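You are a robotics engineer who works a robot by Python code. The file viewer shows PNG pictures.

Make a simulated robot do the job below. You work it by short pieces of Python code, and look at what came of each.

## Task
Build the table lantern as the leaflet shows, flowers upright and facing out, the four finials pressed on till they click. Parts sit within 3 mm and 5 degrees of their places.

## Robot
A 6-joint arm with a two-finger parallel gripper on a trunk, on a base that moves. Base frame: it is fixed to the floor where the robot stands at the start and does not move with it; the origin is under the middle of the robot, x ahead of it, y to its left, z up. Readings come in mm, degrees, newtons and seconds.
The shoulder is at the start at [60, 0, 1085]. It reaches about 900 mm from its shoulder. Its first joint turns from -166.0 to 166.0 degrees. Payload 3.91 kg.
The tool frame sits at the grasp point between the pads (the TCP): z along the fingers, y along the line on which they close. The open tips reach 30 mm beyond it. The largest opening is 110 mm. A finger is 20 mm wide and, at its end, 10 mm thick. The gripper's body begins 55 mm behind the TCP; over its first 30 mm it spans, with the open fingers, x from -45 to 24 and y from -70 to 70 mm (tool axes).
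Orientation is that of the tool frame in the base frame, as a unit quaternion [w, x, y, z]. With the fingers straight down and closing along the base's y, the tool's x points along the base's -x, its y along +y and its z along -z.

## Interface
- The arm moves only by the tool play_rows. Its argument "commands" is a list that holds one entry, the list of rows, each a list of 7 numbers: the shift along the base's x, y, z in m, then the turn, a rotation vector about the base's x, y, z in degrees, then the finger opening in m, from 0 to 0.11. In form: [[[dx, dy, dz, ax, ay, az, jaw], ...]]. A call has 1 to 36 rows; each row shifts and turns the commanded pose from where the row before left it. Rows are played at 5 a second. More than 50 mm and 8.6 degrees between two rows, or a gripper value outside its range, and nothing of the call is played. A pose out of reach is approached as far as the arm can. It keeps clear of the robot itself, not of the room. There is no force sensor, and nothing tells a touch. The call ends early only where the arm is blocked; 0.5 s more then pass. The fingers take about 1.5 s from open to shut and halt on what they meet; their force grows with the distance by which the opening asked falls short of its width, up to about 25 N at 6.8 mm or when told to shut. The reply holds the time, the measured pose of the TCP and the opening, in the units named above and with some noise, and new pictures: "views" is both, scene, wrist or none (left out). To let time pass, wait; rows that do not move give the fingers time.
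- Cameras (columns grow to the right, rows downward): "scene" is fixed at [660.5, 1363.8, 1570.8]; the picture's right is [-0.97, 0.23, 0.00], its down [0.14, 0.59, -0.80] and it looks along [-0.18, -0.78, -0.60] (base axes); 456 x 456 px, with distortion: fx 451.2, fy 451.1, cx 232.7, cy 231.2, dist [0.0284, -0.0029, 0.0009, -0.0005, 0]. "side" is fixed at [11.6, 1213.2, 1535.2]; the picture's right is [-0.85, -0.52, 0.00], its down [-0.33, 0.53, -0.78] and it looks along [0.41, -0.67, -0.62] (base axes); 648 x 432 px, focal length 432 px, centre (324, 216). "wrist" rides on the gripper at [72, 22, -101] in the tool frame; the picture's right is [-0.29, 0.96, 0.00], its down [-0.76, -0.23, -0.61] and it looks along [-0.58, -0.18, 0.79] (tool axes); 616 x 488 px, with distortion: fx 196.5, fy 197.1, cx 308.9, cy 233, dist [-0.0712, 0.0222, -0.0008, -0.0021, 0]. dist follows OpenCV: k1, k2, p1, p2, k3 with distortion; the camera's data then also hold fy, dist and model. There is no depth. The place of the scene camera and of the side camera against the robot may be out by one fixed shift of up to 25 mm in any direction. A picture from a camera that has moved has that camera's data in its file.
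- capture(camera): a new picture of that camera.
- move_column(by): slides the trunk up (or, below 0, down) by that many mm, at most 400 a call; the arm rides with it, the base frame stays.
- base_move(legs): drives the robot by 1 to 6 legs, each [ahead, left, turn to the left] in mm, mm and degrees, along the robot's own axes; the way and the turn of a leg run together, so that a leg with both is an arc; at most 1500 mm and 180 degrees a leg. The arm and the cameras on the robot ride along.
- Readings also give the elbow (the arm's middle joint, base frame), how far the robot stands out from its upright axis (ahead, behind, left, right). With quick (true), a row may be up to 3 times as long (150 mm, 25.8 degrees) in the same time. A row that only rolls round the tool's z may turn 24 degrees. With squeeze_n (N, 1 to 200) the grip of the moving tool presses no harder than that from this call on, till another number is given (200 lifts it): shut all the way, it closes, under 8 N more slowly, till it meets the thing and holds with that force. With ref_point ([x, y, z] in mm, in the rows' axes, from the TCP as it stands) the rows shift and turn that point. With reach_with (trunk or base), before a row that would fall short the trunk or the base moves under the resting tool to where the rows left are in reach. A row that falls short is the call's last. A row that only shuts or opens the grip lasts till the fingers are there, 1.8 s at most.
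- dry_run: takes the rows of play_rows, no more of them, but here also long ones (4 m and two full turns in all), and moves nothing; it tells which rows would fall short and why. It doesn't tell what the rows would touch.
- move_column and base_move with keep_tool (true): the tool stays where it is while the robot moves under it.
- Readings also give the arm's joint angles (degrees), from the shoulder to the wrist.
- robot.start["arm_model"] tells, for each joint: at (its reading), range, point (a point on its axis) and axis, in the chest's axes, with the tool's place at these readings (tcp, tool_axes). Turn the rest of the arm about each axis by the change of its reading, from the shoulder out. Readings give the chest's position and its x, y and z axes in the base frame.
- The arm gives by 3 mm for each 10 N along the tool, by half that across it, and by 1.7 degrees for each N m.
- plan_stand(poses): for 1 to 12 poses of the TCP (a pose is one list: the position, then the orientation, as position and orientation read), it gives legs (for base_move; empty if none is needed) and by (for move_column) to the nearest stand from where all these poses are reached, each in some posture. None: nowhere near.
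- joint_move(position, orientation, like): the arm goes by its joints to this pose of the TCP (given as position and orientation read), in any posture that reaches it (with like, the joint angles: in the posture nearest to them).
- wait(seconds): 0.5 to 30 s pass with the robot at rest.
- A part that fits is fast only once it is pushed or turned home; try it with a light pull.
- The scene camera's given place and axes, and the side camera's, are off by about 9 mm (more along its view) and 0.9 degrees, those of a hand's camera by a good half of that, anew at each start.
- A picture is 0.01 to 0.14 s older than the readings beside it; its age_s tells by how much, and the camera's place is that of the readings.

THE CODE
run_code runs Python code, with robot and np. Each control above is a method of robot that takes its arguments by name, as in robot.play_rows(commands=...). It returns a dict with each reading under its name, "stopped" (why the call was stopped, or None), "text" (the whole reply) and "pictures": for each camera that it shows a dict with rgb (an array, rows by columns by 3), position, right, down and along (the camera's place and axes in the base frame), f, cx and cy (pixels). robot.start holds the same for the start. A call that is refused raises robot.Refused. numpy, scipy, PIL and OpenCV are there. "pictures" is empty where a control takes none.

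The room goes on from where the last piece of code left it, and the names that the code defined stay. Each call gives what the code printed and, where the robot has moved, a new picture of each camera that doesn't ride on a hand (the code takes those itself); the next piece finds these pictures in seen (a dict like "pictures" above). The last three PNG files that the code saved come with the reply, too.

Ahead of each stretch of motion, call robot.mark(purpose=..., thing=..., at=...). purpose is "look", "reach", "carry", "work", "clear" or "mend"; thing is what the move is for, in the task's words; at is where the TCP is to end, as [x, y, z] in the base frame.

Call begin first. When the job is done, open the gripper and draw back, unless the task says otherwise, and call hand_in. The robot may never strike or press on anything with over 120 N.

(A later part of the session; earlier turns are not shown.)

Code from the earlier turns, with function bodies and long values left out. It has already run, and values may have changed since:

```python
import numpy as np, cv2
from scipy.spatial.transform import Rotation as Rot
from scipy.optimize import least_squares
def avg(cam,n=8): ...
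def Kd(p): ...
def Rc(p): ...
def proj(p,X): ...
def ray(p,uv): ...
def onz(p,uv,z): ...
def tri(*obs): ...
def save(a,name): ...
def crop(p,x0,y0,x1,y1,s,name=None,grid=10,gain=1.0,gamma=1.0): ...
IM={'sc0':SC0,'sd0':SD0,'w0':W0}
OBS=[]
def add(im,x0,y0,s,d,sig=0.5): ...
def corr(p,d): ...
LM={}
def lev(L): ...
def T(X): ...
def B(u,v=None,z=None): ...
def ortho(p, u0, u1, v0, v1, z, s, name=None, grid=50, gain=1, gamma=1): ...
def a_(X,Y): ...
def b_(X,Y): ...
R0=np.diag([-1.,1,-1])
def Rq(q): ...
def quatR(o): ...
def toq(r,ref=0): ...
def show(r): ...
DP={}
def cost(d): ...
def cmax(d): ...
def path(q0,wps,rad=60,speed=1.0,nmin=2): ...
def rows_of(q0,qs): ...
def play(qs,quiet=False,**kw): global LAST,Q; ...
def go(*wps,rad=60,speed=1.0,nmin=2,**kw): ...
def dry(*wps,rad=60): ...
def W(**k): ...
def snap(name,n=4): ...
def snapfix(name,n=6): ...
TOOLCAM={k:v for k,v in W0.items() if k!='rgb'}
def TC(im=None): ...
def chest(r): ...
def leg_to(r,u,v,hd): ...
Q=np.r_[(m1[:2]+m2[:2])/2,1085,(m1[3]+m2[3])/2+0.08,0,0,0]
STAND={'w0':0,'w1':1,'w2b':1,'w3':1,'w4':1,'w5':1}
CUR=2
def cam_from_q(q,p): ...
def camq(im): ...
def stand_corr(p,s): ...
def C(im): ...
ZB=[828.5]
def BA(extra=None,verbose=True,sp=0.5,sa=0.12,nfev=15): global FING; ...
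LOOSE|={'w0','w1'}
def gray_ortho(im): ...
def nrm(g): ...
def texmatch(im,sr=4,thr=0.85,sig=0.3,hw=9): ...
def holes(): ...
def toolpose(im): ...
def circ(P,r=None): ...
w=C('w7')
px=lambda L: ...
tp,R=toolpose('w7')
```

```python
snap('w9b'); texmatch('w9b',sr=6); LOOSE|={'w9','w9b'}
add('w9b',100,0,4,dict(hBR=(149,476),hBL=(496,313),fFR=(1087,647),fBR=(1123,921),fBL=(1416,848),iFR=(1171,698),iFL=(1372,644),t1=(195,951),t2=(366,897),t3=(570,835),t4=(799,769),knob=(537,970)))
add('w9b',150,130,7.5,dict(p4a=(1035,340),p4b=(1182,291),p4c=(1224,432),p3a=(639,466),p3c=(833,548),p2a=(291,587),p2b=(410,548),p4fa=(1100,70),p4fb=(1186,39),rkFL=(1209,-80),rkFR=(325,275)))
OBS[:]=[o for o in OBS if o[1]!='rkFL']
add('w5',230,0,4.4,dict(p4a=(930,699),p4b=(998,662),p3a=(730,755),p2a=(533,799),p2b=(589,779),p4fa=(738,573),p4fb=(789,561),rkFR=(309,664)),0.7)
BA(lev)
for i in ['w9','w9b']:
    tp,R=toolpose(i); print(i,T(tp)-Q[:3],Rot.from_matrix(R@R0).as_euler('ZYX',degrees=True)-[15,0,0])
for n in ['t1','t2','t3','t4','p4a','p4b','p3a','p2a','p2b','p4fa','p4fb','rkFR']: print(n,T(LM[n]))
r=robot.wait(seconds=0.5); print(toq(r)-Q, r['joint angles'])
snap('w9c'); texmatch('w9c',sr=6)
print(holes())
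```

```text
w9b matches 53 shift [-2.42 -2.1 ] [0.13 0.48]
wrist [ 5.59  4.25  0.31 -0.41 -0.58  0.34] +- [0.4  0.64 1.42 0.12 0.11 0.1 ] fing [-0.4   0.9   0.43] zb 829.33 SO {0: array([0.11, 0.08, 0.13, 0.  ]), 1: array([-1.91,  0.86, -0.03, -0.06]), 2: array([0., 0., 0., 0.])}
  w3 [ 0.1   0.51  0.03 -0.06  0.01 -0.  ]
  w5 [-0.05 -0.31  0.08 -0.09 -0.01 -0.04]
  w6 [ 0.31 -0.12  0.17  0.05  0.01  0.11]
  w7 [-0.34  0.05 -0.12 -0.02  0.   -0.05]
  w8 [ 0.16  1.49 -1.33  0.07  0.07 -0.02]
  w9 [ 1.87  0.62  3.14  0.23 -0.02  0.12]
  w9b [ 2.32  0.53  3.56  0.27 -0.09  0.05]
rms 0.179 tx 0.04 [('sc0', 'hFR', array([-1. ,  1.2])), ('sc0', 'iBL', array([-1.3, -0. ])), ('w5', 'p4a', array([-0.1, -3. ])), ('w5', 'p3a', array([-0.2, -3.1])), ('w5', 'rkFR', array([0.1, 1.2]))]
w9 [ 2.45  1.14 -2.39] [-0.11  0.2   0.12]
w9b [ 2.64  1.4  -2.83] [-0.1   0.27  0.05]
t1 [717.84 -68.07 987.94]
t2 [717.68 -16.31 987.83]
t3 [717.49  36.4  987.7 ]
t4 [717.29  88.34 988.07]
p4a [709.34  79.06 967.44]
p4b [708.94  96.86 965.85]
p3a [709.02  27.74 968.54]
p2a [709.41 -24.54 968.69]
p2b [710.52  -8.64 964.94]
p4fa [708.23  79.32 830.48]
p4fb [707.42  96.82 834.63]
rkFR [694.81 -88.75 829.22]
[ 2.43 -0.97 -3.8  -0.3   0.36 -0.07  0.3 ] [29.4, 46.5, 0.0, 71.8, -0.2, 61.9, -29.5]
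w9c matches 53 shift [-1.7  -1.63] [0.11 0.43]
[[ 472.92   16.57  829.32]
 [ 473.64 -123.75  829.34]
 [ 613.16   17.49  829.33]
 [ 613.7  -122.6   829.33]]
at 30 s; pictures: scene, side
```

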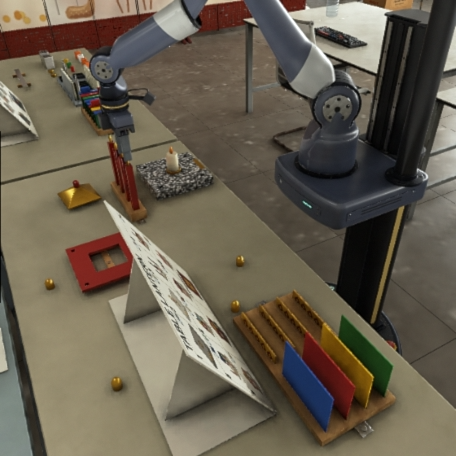

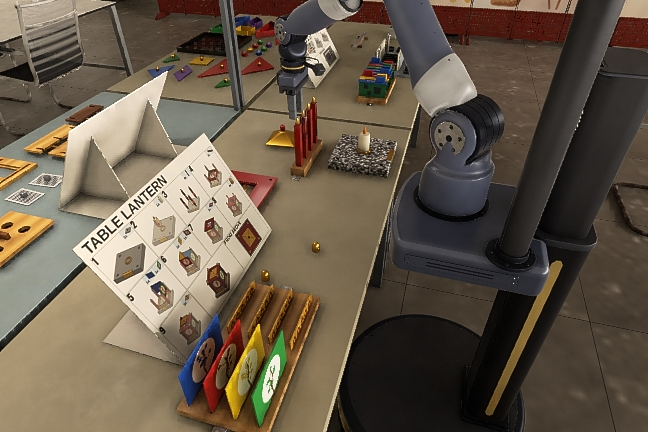

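```python
def q_of(tp,R,ref=0):
    e=Rot.from_matrix(R@R0).as_euler('ZYX',degrees=True); y=(e[0]-15-ref+180)%360-180+ref
    return np.r_[T(tp),y,e[1],e[2]]
def q_camread(im):
    p=IM[im]; R=Rot.from_matrix(Rc(p).T@Rc(TOOLCAM)).as_matrix(); return q_of(p['position']-R@TOOLCAM['position'],R,p['q'][3])
def qfit(im): return q_of(*toolpose(im),IM[im]['q'][3])
for i in ['w2','w2b','w3','w4','w5','w6','w7','w8','w9','w9b','w9c']:
    q=IM[i]['q'][:6]; print(i,'camread',q_camread(i)-q,'read',IM[i]['m'][:6]-q,'fit',qfit(i)-q)
```

```text
w2 camread [-1.33 -0.15 -0.45 -0.1   0.31 -0.12] read [-1.95 -0.5  -0.5  -0.18  0.36 -0.07] fit [0. 0. 0. 0. 0. 0.]
w2b camread [-1.33 -0.15 -0.45 -0.1   0.31 -0.12] read [-1.95 -0.5  -0.5  -0.18  0.36 -0.07] fit [-2.26  0.37 -0.28 -0.12  0.1   0.01]
w3 camread [ 0.04 -1.52 -0.42 -0.06  0.05 -0.35] read [ 0.08 -2.65 -0.1  -0.07  0.01 -0.11] fit [-0.96  0.31  0.33 -0.05 -0.06 -0.01]
w4 camread [ 0.42 -1.47 -0.26 -0.16  0.03 -0.2 ] read [ 0.78 -0.04 -0.5  -0.07  0.13 -0.1 ] fit [-1.51  0.34 -0.03 -0.06  0.    0.  ]
w5 camread [ 0.13  0.34 -2.69 -0.15  0.14 -0.22] read [-0.71  0.51 -1.2  -0.07  0.13 -0.1 ] fit [-2.15  0.66 -0.17 -0.03 -0.08 -0.06]
w6 camread [ 1.22 -0.38 -2.73 -0.23  0.08 -0.16] read [ 0.05 -0.01 -3.4  -0.08  0.11  0.02] fit [ 0.01  0.34 -0.28 -0.08  0.03  0.08]
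w7 camread [ 0.53 -1.02 -1.25 -0.06  0.01 -0.16] read [-0.28 -1.55 -1.3   0.06  0.02 -0.11] fit [-0.1  -0.32  0.15  0.04 -0.01 -0.03]
w8 camread [-0.04  0.75  0.22 -0.1  -0.08 -0.03] read [ 0.91 -1.71  0.2   0.06  0.    0.  ] fit [0.32 0.22 1.88 0.05 0.05 0.06]
w9 camread [ 3.3  -0.75 -5.24 -0.23  0.36 -0.04] read [ 2.45 -0.88 -3.8  -0.3   0.36 -0.07] fit [ 2.45  1.14 -2.39 -0.11  0.2   0.12]
w9b camread [ 3.3  -0.75 -5.24 -0.23  0.36 -0.04] read [ 2.45 -0.88 -3.8  -0.3   0.36 -0.07] fit [ 2.64  1.4  -2.83 -0.1   0.27  0.05]
w9c camread [ 3.28 -0.75 -5.14 -0.23  0.37 -0.04] read [ 2.45 -0.88 -3.8  -0.3   0.36 -0.07] fit [-0. -0.  0.  0.  0.  0.]
at 30 s; pictures: none, as the robot has not moved
```

```python
def setprior(im,wc=0.4):
    p=IM[im]
    if 'cmd' not in p: p['cmd']=p['q'].copy()
    q=p['cmd'].copy(); q[:6]=wc*p['cmd'][:6]+(1-wc)*(q_camread(im)+p['m'][:6])/2; p['q']=q; DP.pop(im,None)
for i in ['w2b','w3','w5','w6','w7','w9','w9b']: setprior(i)
setprior('w8',0); LOOSE={'w8'}
OBS[:]=[o for o in OBS if o[0]!='w9c' and o[0]!='w9' and not(o[0]=='w5' and o[1] in('p4a','p3a','p2a','p2b','p4b'))]
_BA=BA
def BA(extra=lev,verbose=True): return _BA(extra,verbose,sp=0.8,sa=0.1)
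_snap=snap
def snap(name,n=4,wc=0.4):
    _snap(name,n); setprior(name,wc); STAND[name]=CUR; return IM[name]
BA()
print(holes()); 
for n in ['t1','t2','t3','t4','p4fa','p4fb','rkFR']: print(n,T(LM[n]))
for i in ['w6','w7','w8','w9b']: print(i,qfit(i)-IM[i]['cmd'][:6])
w=C('w9b'); px=lambda L:[(150+x/7.5,130+y/7.5) for x,y in L]
for z in (966,968,970): print(z,T(onz(w,px([(1035,340),(1182,291),(1224,432),(1088,470)]),z)))
print(T(onz(w,px([(1100,70),(1186,39)]),829)))
```

```text
wrist [ 5.3   4.42 -0.33 -0.41 -0.47  0.38] +- [0.34 0.61 1.42 0.09 0.09 0.09] fing [-0.37  1.07  0.35] zb 830.09 SO {0: array([1.24, 0.42, 0.27, 0.02]), 1: array([-1.29,  0.05,  0.21, -0.03]), 2: array([0., 0., 0., 0.])}
  w2b [-0.55 -0.34 -0.66  0.04 -0.07  0.02]
  w3 [ 0.08  0.34  0.02 -0.01  0.   -0.  ]
  w5 [-0.54 -0.97  0.3  -0.05 -0.01  0.  ]
  w6 [-0.01 -0.04 -0.02  0.01 -0.03  0.04]
  w7 [-0.22  0.13 -0.14 -0.01 -0.01 -0.  ]
  w8 [ 0.12  0.87 -0.79  0.1  -0.02 -0.04]
  w9b [ 0.5  -0.79  0.87  0.   -0.01 -0.01]
rms 0.14 tx 0.039 [('sc0', 'hFR', array([-1.1,  1.2])), ('sc0', 'iBL', array([-1.2,  0. ])), ('w5', 'rkFR', array([0.1, 1.2]))]
[[ 472.86   15.8   830.08]
 [ 473.52 -123.85  830.09]
 [ 612.44   16.63  830.08]
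 [ 612.9  -122.83  830.09]]
t1 [716.48 -68.84 987.97]
t2 [716.4  -17.24 987.92]
t3 [716.26  35.24 987.75]
t4 [716.16  86.98 988.08]
p4fa [707.13  78.1  831.25]
p4fb [706.33  95.53 835.36]
rkFR [693.65 -89.14 830.15]
w6 [ 0.29 -0.17 -1.87 -0.15  0.07 -0.04]
w7 [ 0.04 -1.01 -0.56 -0.    0.   -0.09]
w8 [ 0.47 -0.42  1.25 -0.    0.07 -0.03]
w9b [ 1.77 -0.01 -3.88 -0.16  0.22 -0.05]
966 [[708.1   77.59 966.  ]
 [707.74  95.53 966.  ]
 [725.59  95.07 966.  ]
 [725.39  77.81 966.  ]]
968 [[707.43  78.04 968.  ]
 [707.07  95.77 968.  ]
 [724.71  95.31 968.  ]
 [724.51  78.26 968.  ]]
970 [[706.76  78.49 970.  ]
 [706.4   96.   970.  ]
 [723.82  95.55 970.  ]
 [723.62  78.71 970.  ]]
[[707.69  77.79 829.  ]
 [707.37  95.14 829.  ]]
at 30 s; pictures: none, as the robot has not moved
```

```python
_lev=lev
def lev2(L):
    r=list(_lev(L)); d=lambda a,b:np.linalg.norm(L[a]-L[b])
    r+=[(d('hFL','hFR')-140)/.15,(d('hBL','hBR')-140)/.15,(d('hFL','hBL')-140)/.15,(d('hFR','hBR')-140)/.15]
    return r
def BA(extra=lev2,verbose=True): return _BA(extra,verbose,sp=0.8,sa=0.1)
BA(); print(holes(),T(LM['t4']))
def fitpose(im,sr=5,quiet=False):
    # pose of one wrist picture against the base texture, everything else fixed
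    for it in range(2):
        import io,contextlib
        with contextlib.redirect_stdout(io.StringIO()): texmatch(im,sr=sr if it==0 else 3)
        ob=[o for o in OBS if o[0]==im and o[1] in LM and (o[1][:2]=='tx' or o[1] in GOOD)]
        if len(ob)<4: print(im,'too few',len(ob)); return qfit(im)
        X=np.array([LM[o[1]] for o in ob]); uv=np.array([o[2] for o in ob]); sg=np.array([0.12 if o[1][:2]=='tx' else o[3] for o in ob])[:,None]
        DP.pop(im,None); p0=C(im)
        s=least_squares(lambda d:np.r_[((proj(corr(p0,d),X)-uv)/sg).ravel(),d/np.array([1,1,1,.12,.12,.12])],np.zeros(6),loss='soft_l1',f_scale=2)
        DP[im]=s.x
    q=qfit(im)
    if not quiet: print(im,'n',len(ob),'rms',np.sqrt(np.mean((s.fun[:-6]*np.repeat(sg,2))**2)).round(3),'fit',q,'-cmd',q-IM[im]['cmd'][:6])
    return q
GOOD=set()
p4=T(LM['t4'])
go([p4[0]-0.1,p4[1]+0.4,956,0,0,0,32],speed=0.5)
snap('p4a'); q=fitpose('p4a')
crop(IM['p4a'],220,110,380,270,8,'w.png')
```

```text
wrist [ 5.32  4.43 -0.35 -0.41 -0.48  0.37] +- [0.34 0.61 1.42 0.09 0.09 0.09] fing [-0.37  1.07  0.33] zb 829.66 SO {0: array([0.96, 0.27, 0.36, 0.01]), 1: array([-1.06,  0.27,  0.23, -0.03]), 2: array([0., 0., 0., 0.])}
  w2b [-0.46 -0.34 -0.51  0.03 -0.06  0.02]
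  w3 [ 0.18  0.33  0.03 -0.01  0.01  0.  ]
  w5 [-0.8  -0.95  0.24 -0.05 -0.02 -0.  ]
  w6 [-0.07 -0.01 -0.12  0.02 -0.04  0.04]
  w7 [-0.32  0.   -0.02 -0.01 -0.01 -0.  ]
  w8 [ 0.01  0.72 -0.65  0.1  -0.02 -0.04]
  w9b [ 0.68 -0.72  0.99  0.   -0.01 -0.01]
rms 0.14 tx 0.039 [('sc0', 'hFR', array([-1. ,  1.2])), ('sc0', 'iBL', array([-1.1,  0. ])), ('w5', 'rkFR', array([0.1, 1.2]))]
[[ 472.69   15.84  829.65]
 [ 473.26 -124.16  829.66]
 [ 612.66   16.71  829.66]
 [ 613.23 -123.27  829.66]] [716.42  87.08 987.9 ]
n 6 cmd [716.3  87.5 956.    0.    0.    0.   32. ] err [ 0.83 -0.11 -2.7  -0.18  0.01 -0.11] gap 32.9 J [29.6, 53.1, 0.0, 74.5, -0.3, 52.4, -29.7] trunk 5.0 stop None
p4a n 43 rms 0.044 fit [715.68  87.76 954.    -0.18   0.05  -0.17] -cmd [-0.64  0.28 -2.   -0.18  0.05 -0.17]
at 31 s; pictures: scene, side, w.png
```

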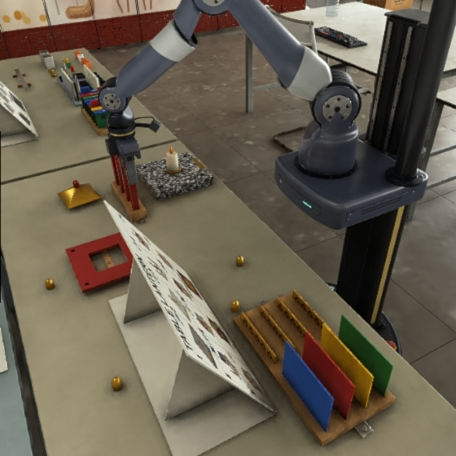

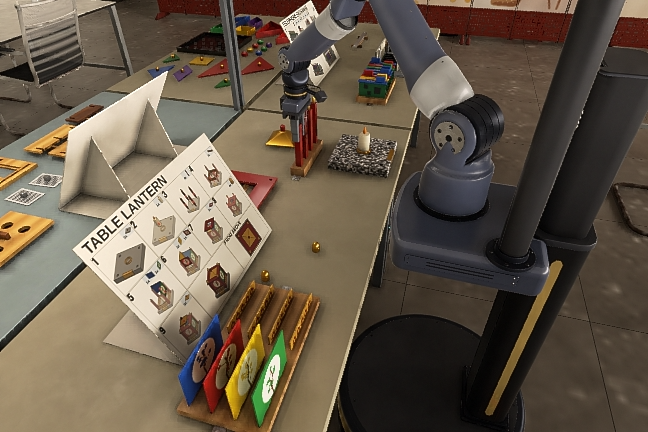

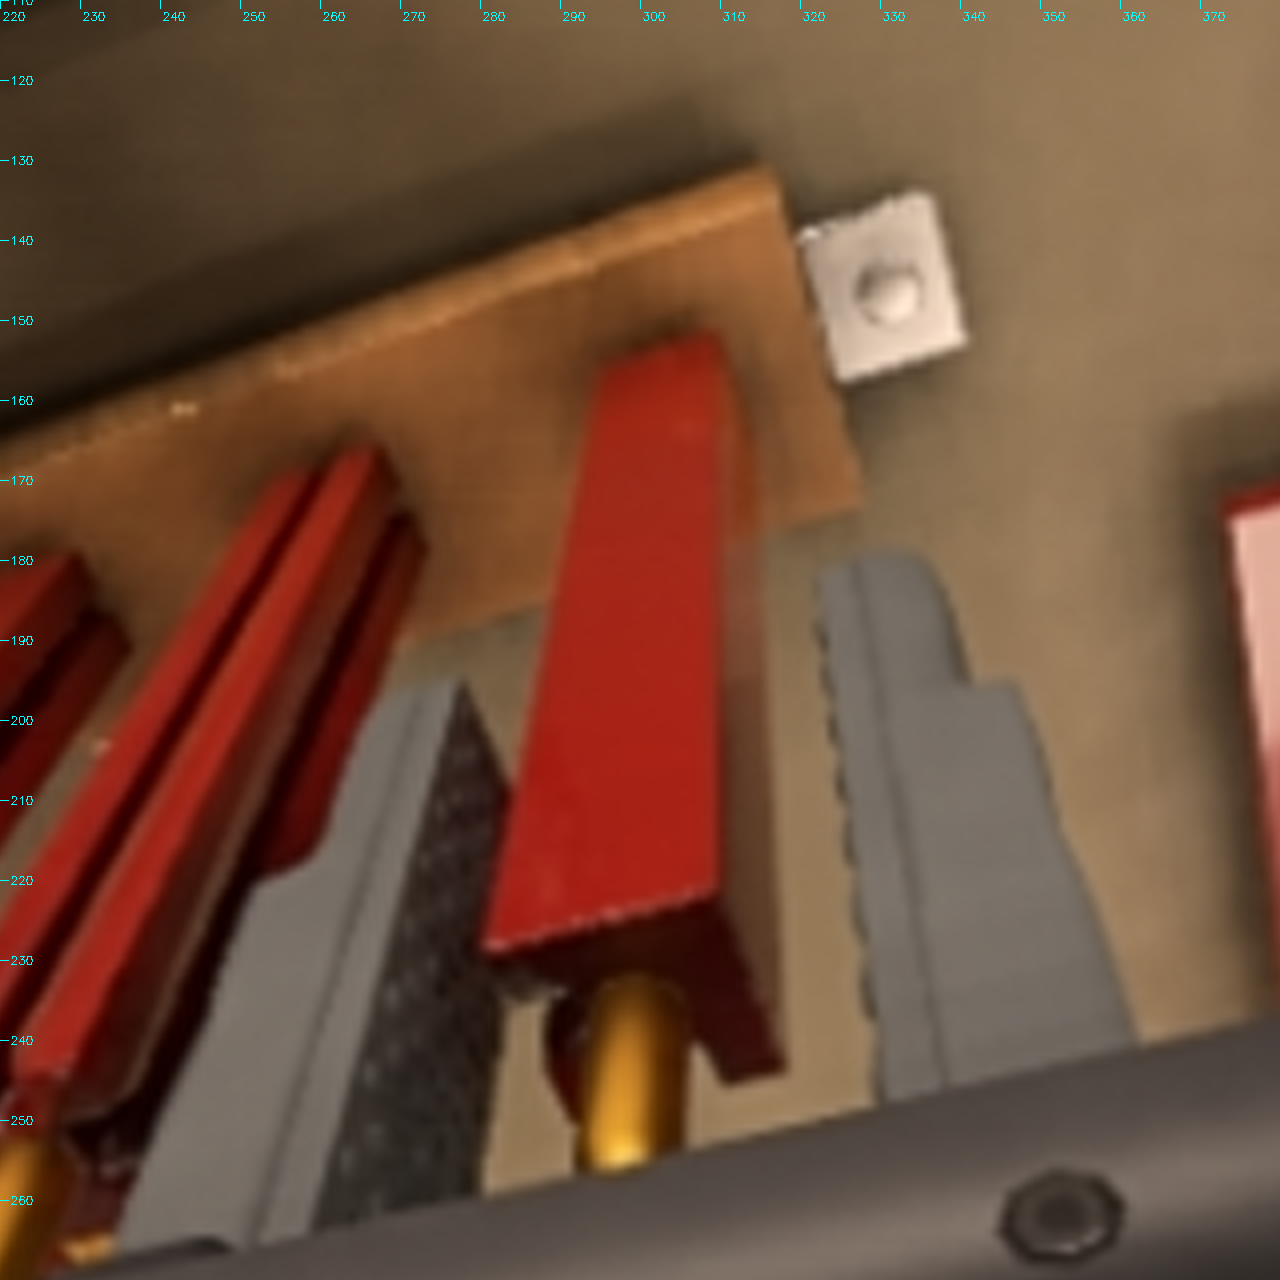

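```python
add('p4a',220,110,8,dict(p4a=(484,950),p4b=(716,890),p4c=(787,1070),p4fa=(600,368),p4fb=(718,335)),0.4)
BA()
for n in ['p4a','p4b','p4c','p4fa','p4fb']: print(n,T(LM[n]))
w=C('p4a'); px=lambda L:[(220+x/8,110+y/8) for x,y in L]
print(T(onz(w,px([(600,368),(718,335)]),ZB[0])),qfit('p4a'))
robot.mark(purpose='reach',thing='post for the front left corner',at=B(Q[:3]).tolist())
play([W(jaw=0)],squeeze_n=25)
snap('p4b',wc=0); q=fitpose('p4b')
crop(IM['p4b'],220,110,380,270,8,'w.png')
```

```text
wrist [ 5.39  4.45 -0.44 -0.41 -0.51  0.4 ] +- [0.32 0.6  1.41 0.08 0.08 0.09] fing [-0.36  1.1   0.34] zb 829.65 SO {0: array([1.03, 0.25, 0.37, 0.02]), 1: array([-0.73,  0.1 ,  0.23, -0.03]), 2: array([0., 0., 0., 0.])}
  w3 [ 0.18  0.38  0.03 -0.01  0.01 -0.  ]
  w5 [-0.82 -1.03  0.21 -0.05 -0.02 -0.01]
  w6 [-0.09  0.09 -0.01  0.   -0.04  0.04]
  w7 [-0.37  0.13  0.15 -0.01 -0.01 -0.01]
  w8 [-0.06  0.86 -0.47  0.1  -0.02 -0.04]
  w9b [ 0.53 -0.53  1.22 -0.01  0.   -0.01]
  p4a [ 0.21 -0.52 -0.51  0.04 -0.03  0.03]
rms 0.136 tx 0.039 [('sc0', 'hFR', array([-1. ,  1.2])), ('sc0', 'iBL', array([-1.1, -0. ])), ('w5', 'rkFR', array([0.1, 1.2]))]
p4a [707.82  77.81 967.83]
p4b [707.03  95.55 969.09]
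p4c [725.26  95.33 967.72]
p4fa [707.32  77.88 830.58]
p4fb [706.81  95.48 834.68]
[[707.37  77.69 829.65]
 [708.07  95.09 829.65]] [716.06  87.61 954.17  -0.18   0.06  -0.14]
n 1 cmd [716.3  87.5 956.    0.    0.    0.    0. ] err [ 0.73 -0.09 -2.4  -0.18  0.03 -0.23] gap 17.4 J [29.6, 53.0, 0.0, 74.5, -0.4, 52.4, -29.5] trunk 5.0 stop None
p4b n 44 rms 0.086 fit [716.51  87.3  954.12  -0.19   0.15  -0.26] -cmd [ 0.19 -0.18 -1.88 -0.19  0.15 -0.26]
at 32 s; pictures: scene, side, w.png
```

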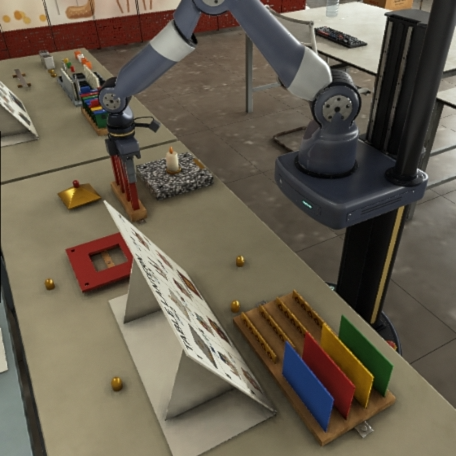

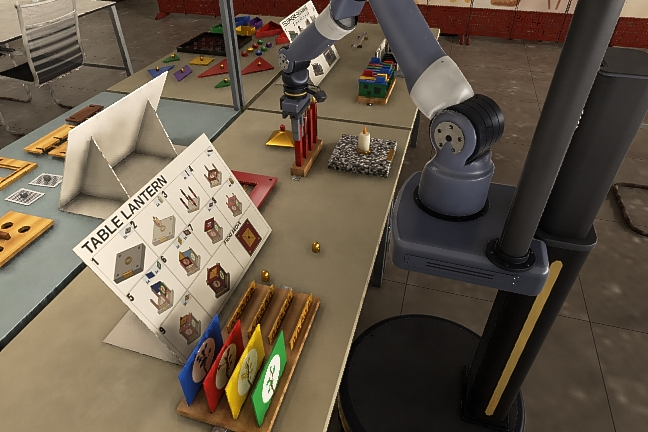

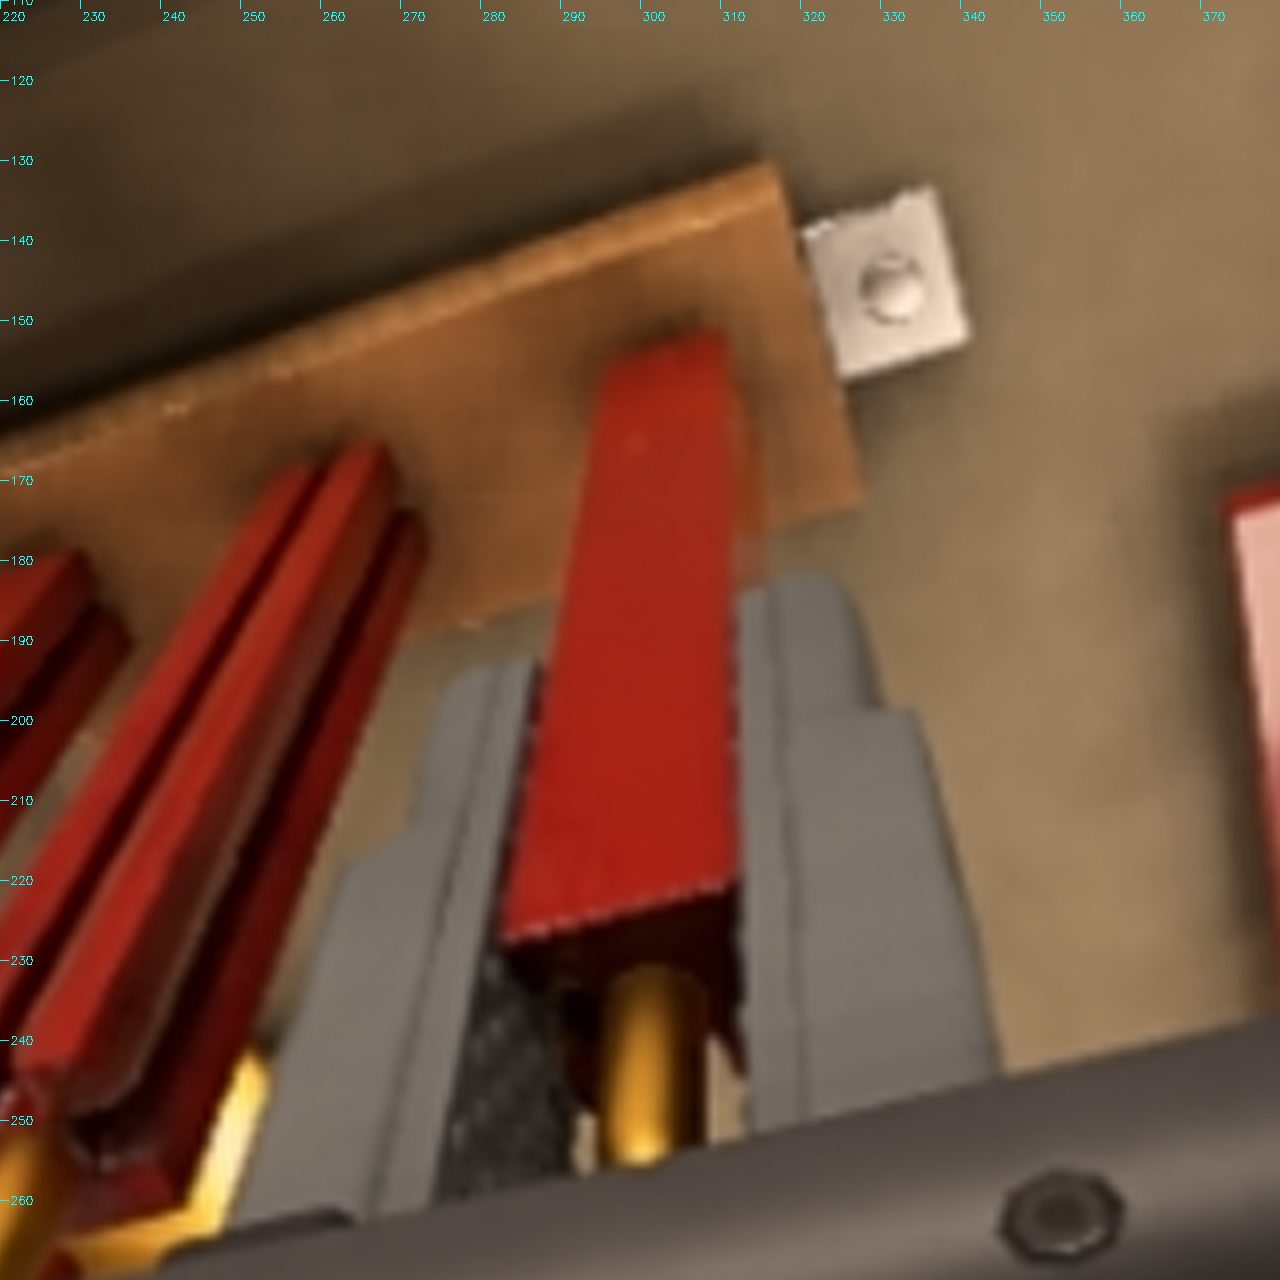

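```python
Hh=holes(); h=Hh[0]
robot.mark(purpose='carry',thing='post for the front left corner',at=B(h[0],h[1],955).tolist())
qs=np.vstack([path(Q,[W(dz=30)],speed=0.3)[:-1]])
def seq(*parts):
    # several stretches with their own speeds, run as one flowing move
    q=Q.copy(); out=[]
    for wps,kw in parts:
        p=path(q,wps,**kw); out.append(p); q=p[-1]
    return np.vstack(out)
def vpath(q0,wps,rads,sp,acc=0.3):
    # rounded path with a speed limit for each leg and bounded acceleration
    P=[np.array(q0,float)]+[np.array(w,float) for w in wps]; pts=[P[0]]; lim=[sp[0]]
    def line(a,b,s):
        for t in np.linspace(0,1,40)[1:]: pts.append(a+(b-a)*t); lim.append(s)
    for i in range(1,len(P)-1):
        a,b,c=P[i-1],P[i],P[i+1]
        la=max(np.linalg.norm((b-a)[:3]),1e-6); lc=max(np.linalg.norm((c-b)[:3]),1e-6)
        ra,rc=(rads[i-1] if hasattr(rads[i-1],'__len__') else (rads[i-1],)*2)
        s=b+(a-b)*min(ra/la,0.5 if i>1 else .95); e=b+(c-b)*min(rc/lc,0.5 if i<len(P)-2 else .95)
        line(pts[-1],s,sp[i-1])
        for t in np.linspace(0,1,30)[1:]: pts.append((1-t)**2*s+2*t*(1-t)*b+t*t*e); lim.append(sp[i-1]*(1-t)+sp[i]*t)
    line(pts[-1],P[-1],sp[-1]); pts=np.array(pts); v=np.array(lim,float)
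    ds=cmax(np.diff(pts,axis=0))+1e-9; v[0]=min(v[0],0.12); v[-1]=0.02
    for i in range(1,len(v)): v[i]=min(v[i],np.sqrt(v[i-1]**2+2*acc*ds[i-1]))
    for i in range(len(v)-2,-1,-1): v[i]=min(v[i],np.sqrt(v[i+1]**2+2*acc*0.6*ds[i]))
    t=np.r_[0,np.cumsum(ds/((v[1:]+v[:-1])/2))]; n=max(2,int(np.ceil(t[-1])))
    return np.array([[np.interp(x,t,pts[:,j]) for j in range(7)] for x in np.linspace(0,t[-1],n+1)[1:]])
def mv(wps,rads=(),sp=None,**kw):
    return play(vpath(Q,wps,rads,sp or [1.0]*len(wps)),**kw)
mv([W(z=1010),[h[0]+0.3,h[1]+0.5,1010,0.3,0,0,0],[h[0]+0.3,h[1]+0.5,987,0.3,0,0,0]],[(20,40),(40,15)],[0.3,1,0.3])
snap('p4c'); q=fitpose('p4c'); snapfix('p4',4)
crop(IM['p4c'],240,110,360,240,10,'w.png')
crop(IM['sdp4'],330,80,420,190,10,'a.png')
```

```text
n 13 cmd [473.2  16.3 987.    0.3   0.    0.    0. ] err [ 0.26 -0.36 -4.5  -0.48  0.01 -0.11] gap 17.4 J [57.3, 35.8, 0.0, 101.9, -0.3, 42.2, -57.5] trunk 5.0 stop None
p4c n 35 rms 0.05 fit [474.3   15.95 984.38  -0.17  -0.01  -0.14] -cmd [ 1.11 -0.31 -2.62 -0.47 -0.01 -0.14]
at 36 s; pictures: scene, side, w.png, a.png
```

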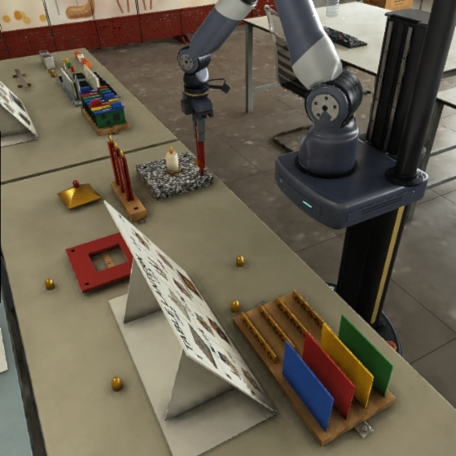

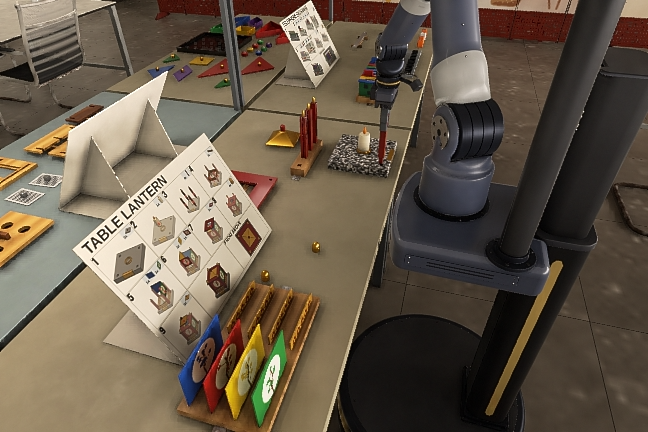

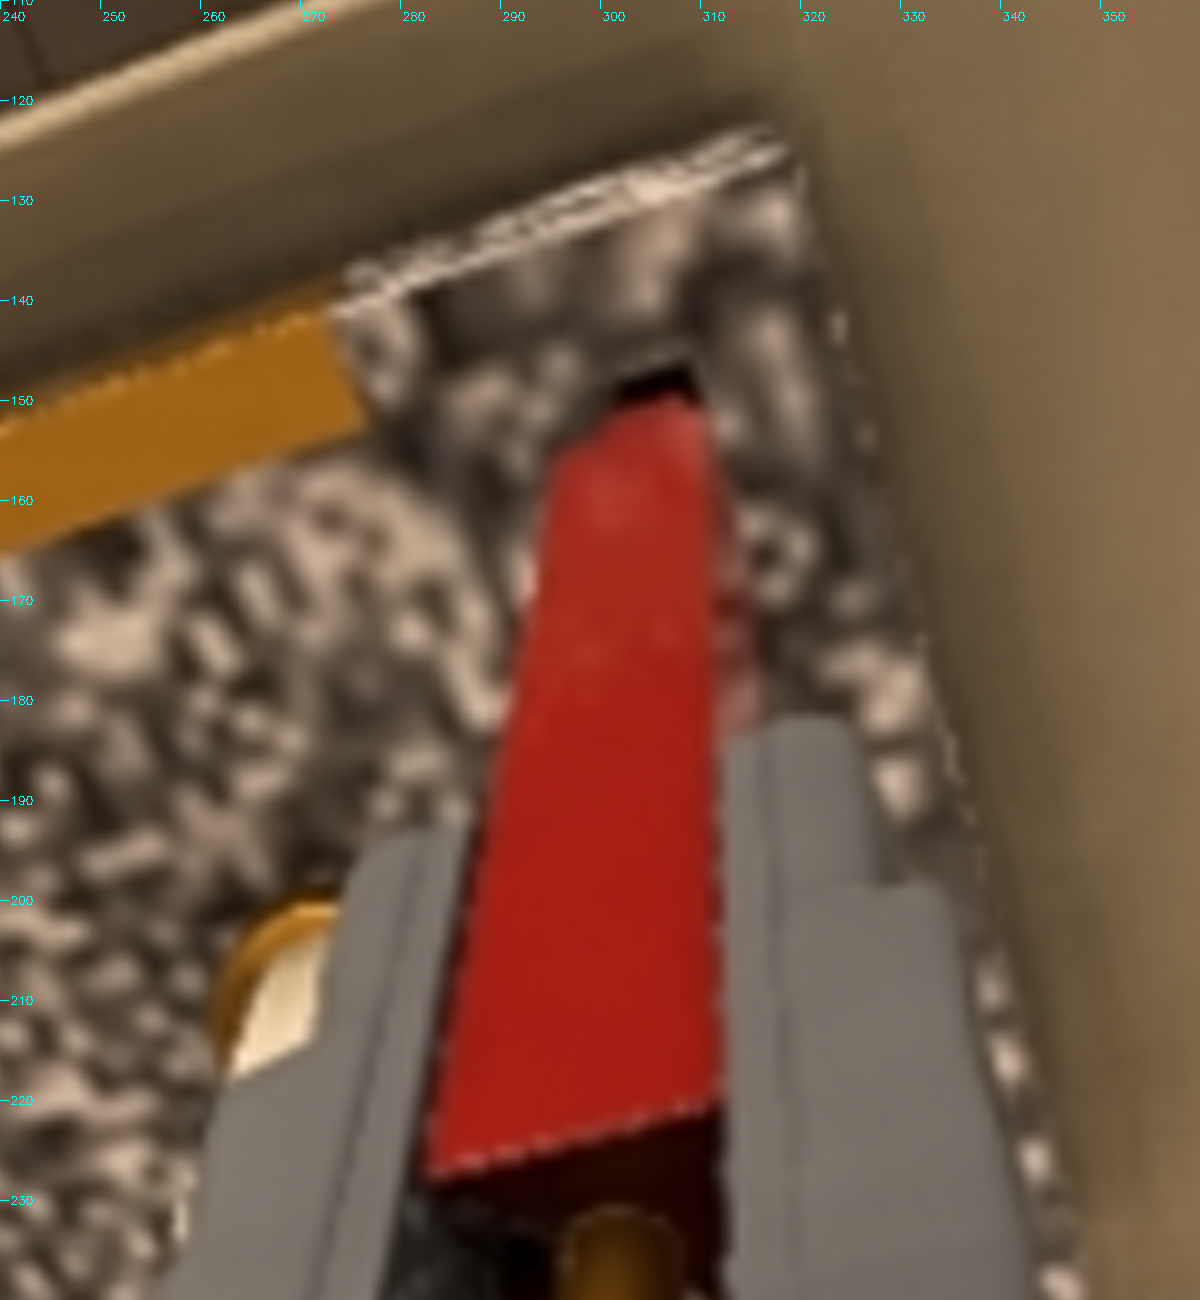

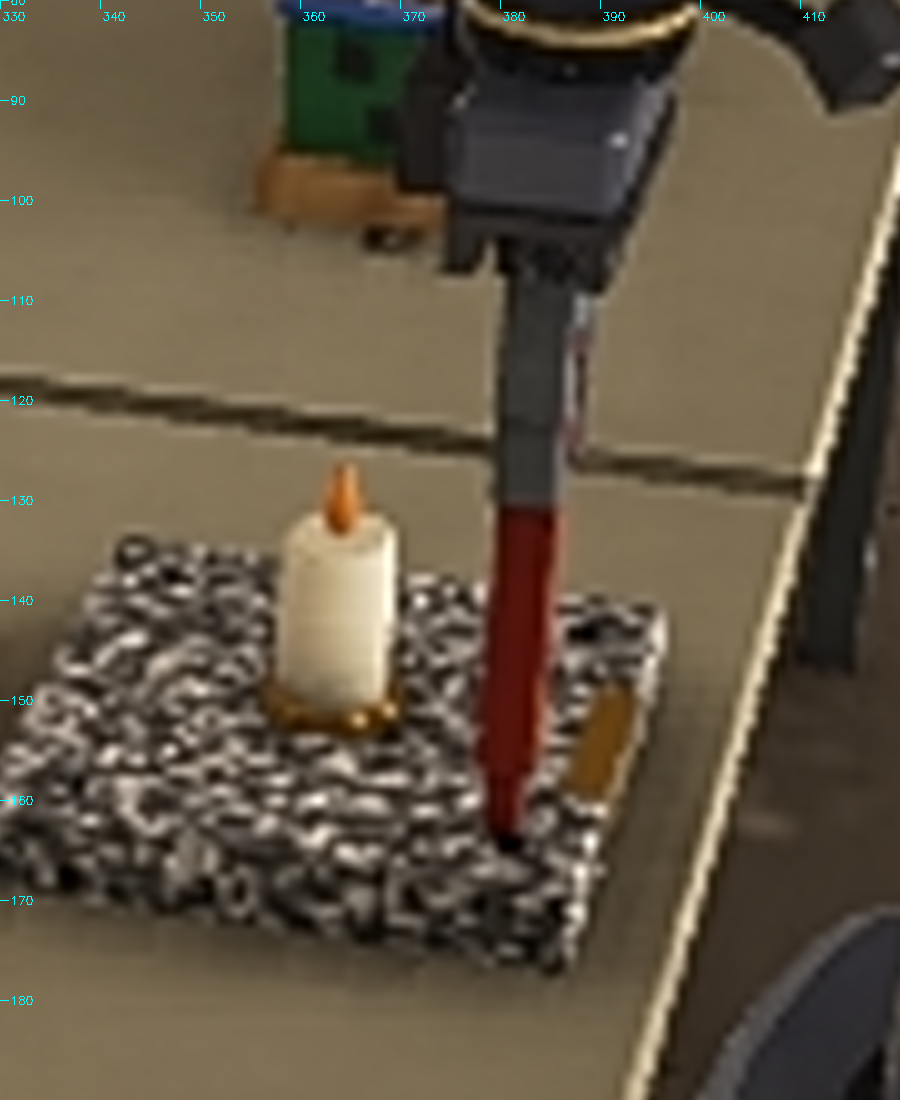

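```python
w=C('p4c'); px=lambda L:[(240+x/10,110+y/10) for x,y in L]
zf=q[2]-(954.12-829.65); print(zf)
print('foot',T(onz(w,px([(553,458),(707,404)]),zf)))
print('top',T(onz(w,px([(428,1175),(722,1101)]),zf+138.3)))
for L in (20,22,25): print('tenon',L,T(onz(w,px([(610,410),(680,390)]),zf-L)))
print('hole',T(onz(w,px([(612,386),(692,360)]),ZB[0])),holes()[0])
def draw(im,x0,y0,x1,y1,s,segs,name,**kw):
    p=C(im) if isinstance(im,str) else im
    o=crop(p,x0,y0,x1,y1,s,None,**kw)
    for S in segs:
        col=(0,255,0)
        if isinstance(S,tuple): S,col=S
        S=np.array(S,float); S=np.vstack([np.linspace(a,b,8) for a,b in zip(S[:-1],S[1:])])
        uv=(proj(p,B(S))-[x0,y0])*s
        cv2.polylines(o,[np.round(uv*16).astype(np.int32)],False,col,1,cv2.LINE_AA,4)
    if name: save(o,name)
    return o
def sq(c,hw,z,yaw=0,hv=None):
    hv=hv or hw; a=np.radians(yaw); R=np.array([[np.cos(a),-np.sin(a)],[np.sin(a),np.cos(a)]])
    return [[*(np.array(c[:2])+R@[i*hw,j*hv]),z] for i,j in [(-1,-1),(-1,1),(1,1),(1,-1),(-1,-1)]]
os_=[]
for im in ['w7','w8','w9b','p4a','w5','w6']:
    for hh in holes():
        uv=proj(C(im),B(hh))[0]
        if 10<uv[0]<606 and 10<uv[1]<240:
            o=ortho(C(im),hh[0]-12,hh[0]+12,hh[1]-12,hh[1]+12,ZB[0],10,grid=0,gamma=0.7)
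            cv2.rectangle(o,(64,64),(176,176),(0,255,0),1); cv2.putText(o,im+str(hh[:2].round()),(2,12),0,.45,(255,255,0)); os_.append(o[:238,:238])
while len(os_)%5: os_.append(os_[0]*0)
save(np.vstack([np.hstack(os_[i:i+5]) for i in range(0,len(os_),5)]),'a.png')
```

```text
859.9101876982397
foot [[465.63   6.43 859.91]
 [465.22  24.93 859.91]]
top [[465.48   7.79 998.21]
 [465.65  25.24 998.21]]
tenon 20 [[467.44  11.89 839.91]
 [467.76  20.76 839.91]]
tenon 22 [[467.92  11.65 837.91]
 [468.25  20.59 837.91]]
tenon 25 [[468.65  11.28 834.91]
 [468.98  20.33 834.91]]
hole [[467.22  11.83 829.65]
 [467.26  22.42 829.65]] [472.89  15.76 829.64]
at 36 s; pictures: a.png
```

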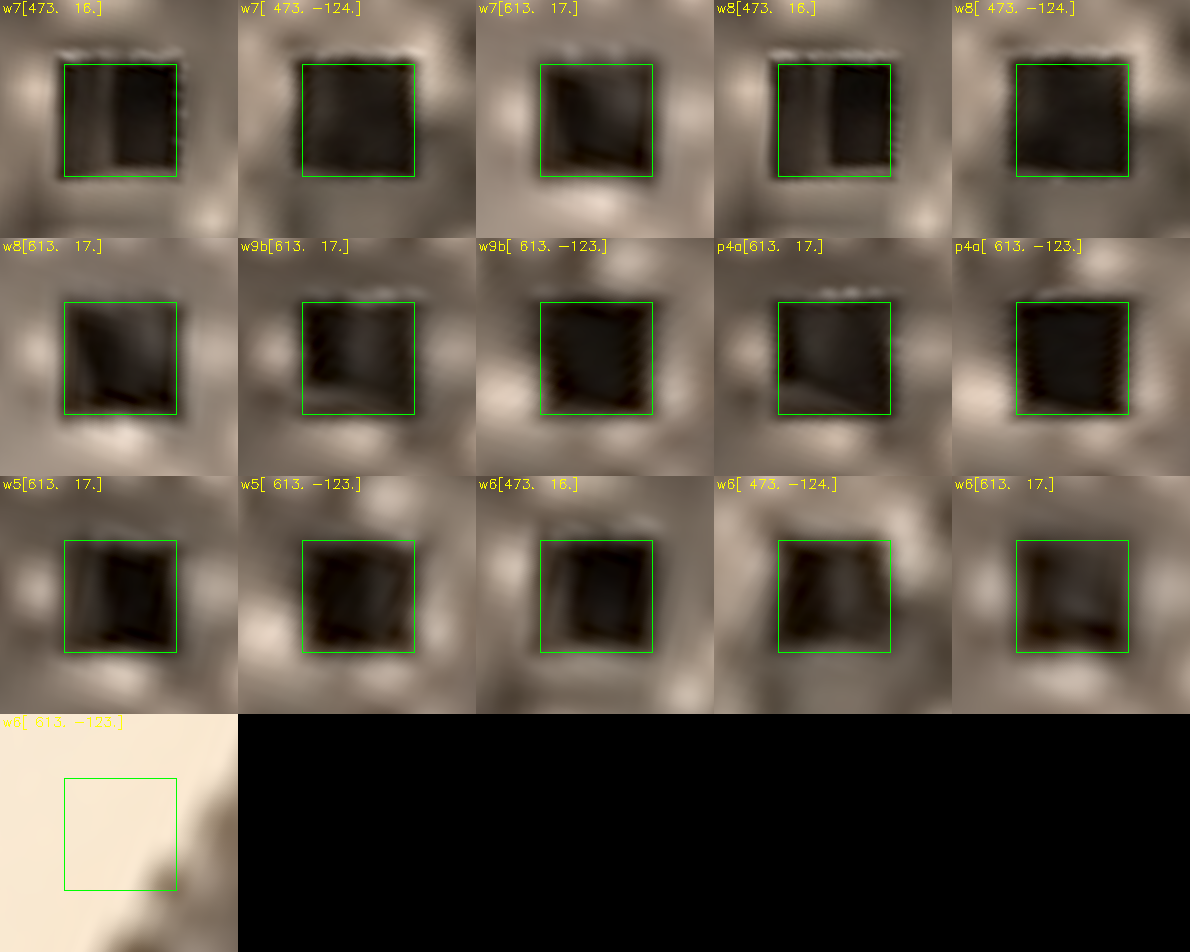

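```python
mv([W(du=-1.3,dv=0.3,dz=-2,yaw=0.6),W(du=-1.3,dv=0.3,z=968,yaw=0.6)],[1],[0.08,0.15])
snap('p4d',wc=0); q=fitpose('p4d')
a=crop(IM['p4c'],260,130,350,240,7,None); b=crop(IM['p4d'],260,130,350,240,7,None); save(np.hstack([a,b]),'w.png')
```

```text
n 4 cmd [471.9  16.6 968.    0.6   0.    0.    0. ] err [-0.8   0.6  -2.5  -0.31  0.03 -0.23] gap 17.4 J [57.6, 38.0, 0.0, 102.5, -0.2, 39.3, -58.2] trunk 5.0 stop None
p4d n 35 rms 0.052 fit [472.4   16.58 966.68   0.29  -0.02  -0.19] -cmd [ 0.51  0.02 -1.32 -0.31 -0.02 -0.19]
at 37 s; pictures: scene, side, w.png
```

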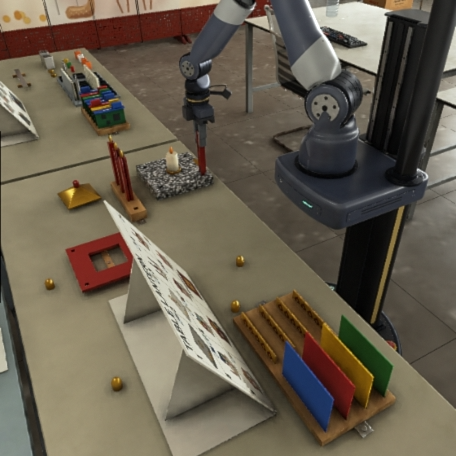

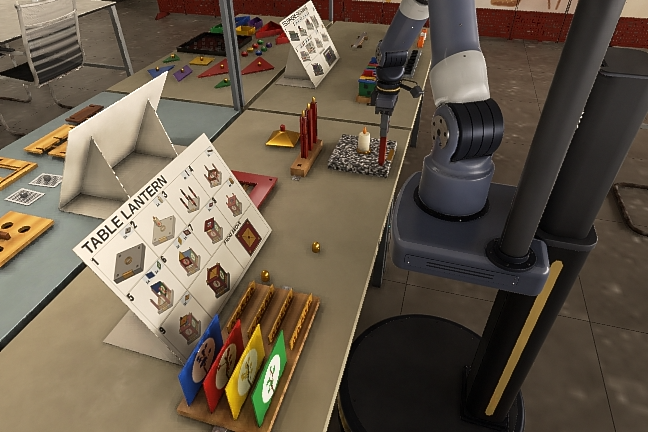

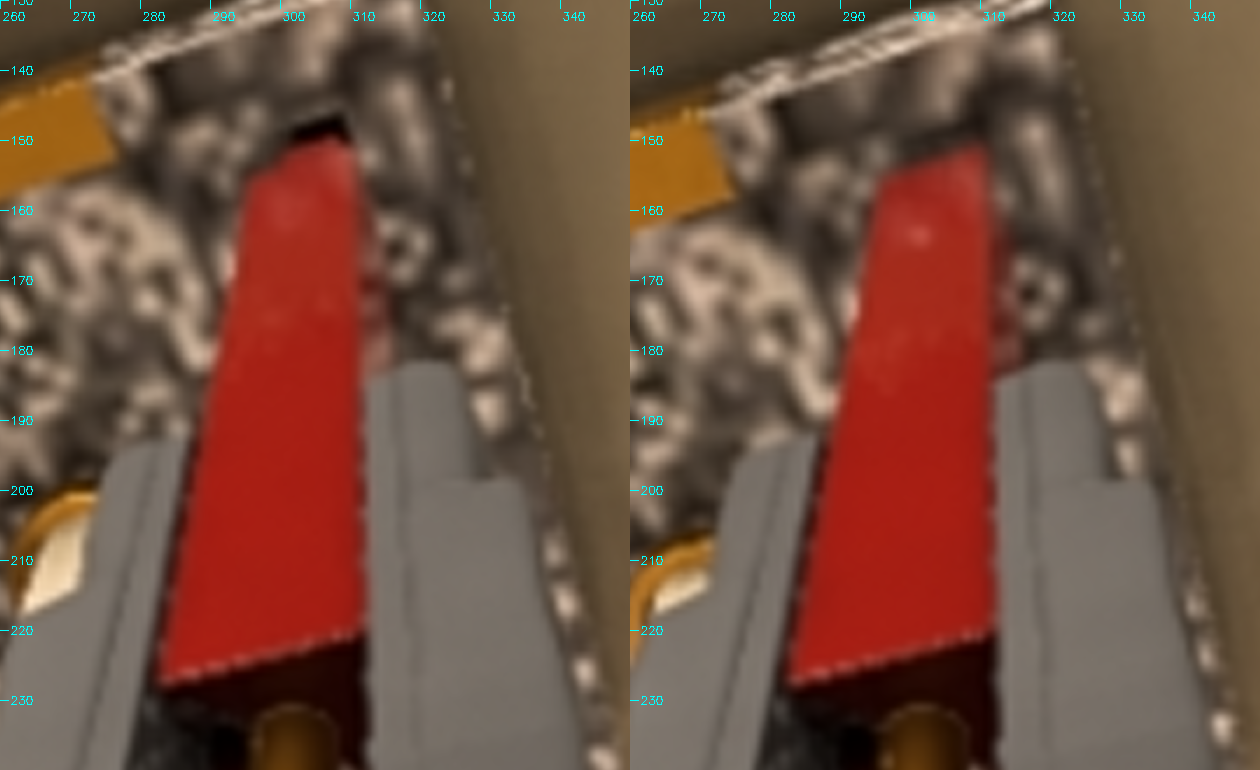

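```python
mv([W(z=953,du=0.3)],[],[0.15])
snap('p4e',wc=0); q=fitpose('p4e')
a=crop(IM['p4b'],260,130,350,240,7,None); b=crop(IM['p4e'],260,130,350,240,7,None); save(np.hstack([a,b]),'w.png')
```

```text
n 3 cmd [472.2  16.6 953.    0.6   0.    0.    0. ] err [ 0.27 -2.05  2.5  -0.31  0.02 -0.11] gap 17.4 J [57.6, 39.7, 0.0, 102.4, -0.1, 37.8, -58.2] trunk 5.0 stop None
p4e n 33 rms 0.039 fit [472.21  16.41 956.16   0.26  -0.08  -0.13] -cmd [ 0.03 -0.15  3.16 -0.34 -0.08 -0.13]
at 38 s; pictures: scene, side, w.png
```

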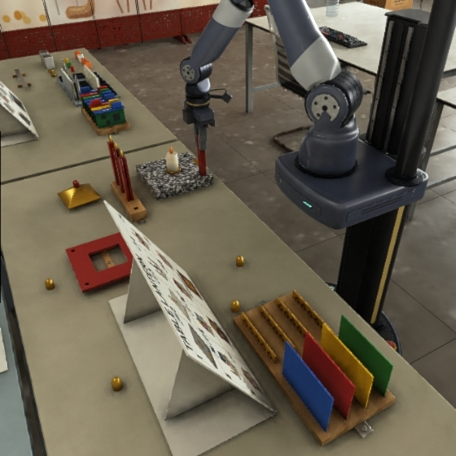

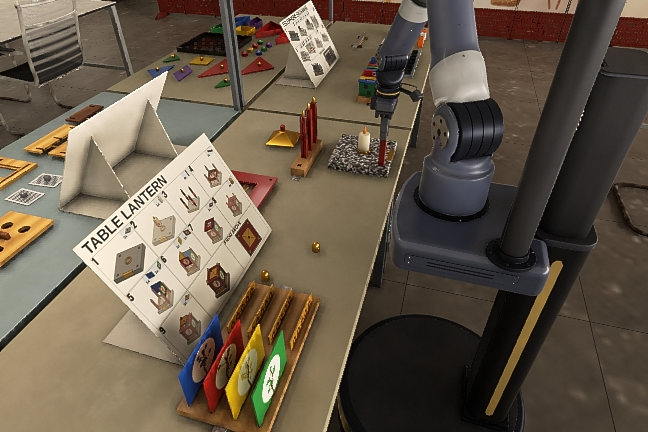

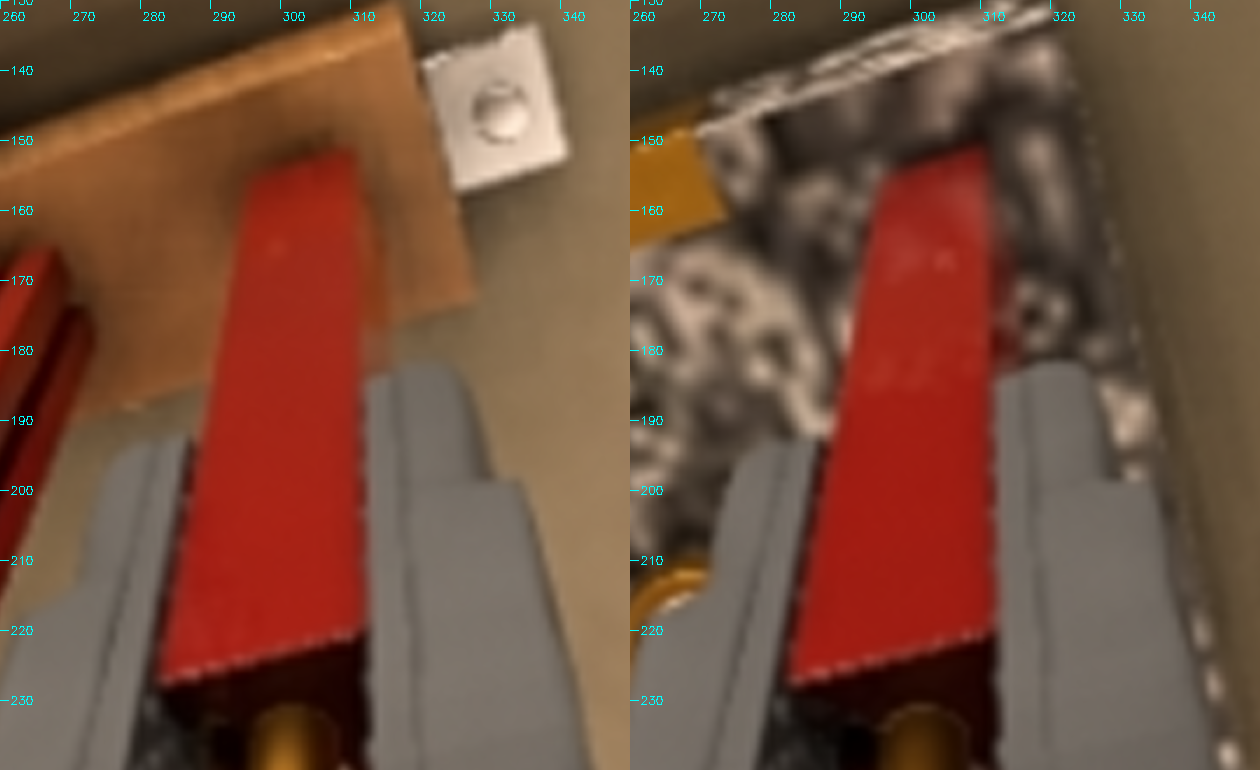

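```python
for z in (826,828,830):
    o=[ortho(C(i),685,750,-100,135,z,5,grid=0) for i in ['p4a','w9b','w5','w6']]
    g=[x.astype(np.float32) for x in o]
    if z==828: save(np.vstack(o),'a.png')
o=[ortho(C(i),685,750,-100,135,828,5,grid=0) for i in ['p4a','w9b','w5','w6','w1','p4c']]
def edge_prof(im,z,axis,fix,rng):
    t=np.arange(*rng,0.1); vals=[]
    for f_ in fix:
        P=np.c_[t,np.full_like(t,f_),np.full_like(t,z)] if axis=='u' else np.c_[np.full_like(t,f_),t,np.full_like(t,z)]
        uv=proj(C(im),B(P)).astype(np.float32)
        vals.append(cv2.remap(IM[im]['rgb'].astype(np.float32),uv[None,:,0],uv[None,:,1],cv2.INTER_CUBIC)[0])
    v=np.mean(vals,0); ch=(v[:,0]-v[:,2])/v.sum(1); d=np.abs(np.gradient(cv2.GaussianBlur(ch[None],(0,0),4)[0]))
    return round(t[d.argmax()],2)
for z in (826,828,830):
    print(z,'back edge',[edge_prof(i,z,'u',np.arange(58,70,2.),(730,748)) for i in ['p4a']],[edge_prof(i,z,'u',np.arange(55,62,2.),(730,748)) for i in ['w9b']],[edge_prof(i,z,'u',np.arange(50,56,2.),(730,748)) for i in ['w6']])
```

```text
826 back edge [np.float64(739.1)] [np.float64(734.5)] [np.float64(741.5)]
828 back edge [np.float64(738.6)] [np.float64(734.1)] [np.float64(745.9)]
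830 back edge [np.float64(737.8)] [np.float64(741.4)] [np.float64(744.3)]
at 38 s; pictures: a.png
```

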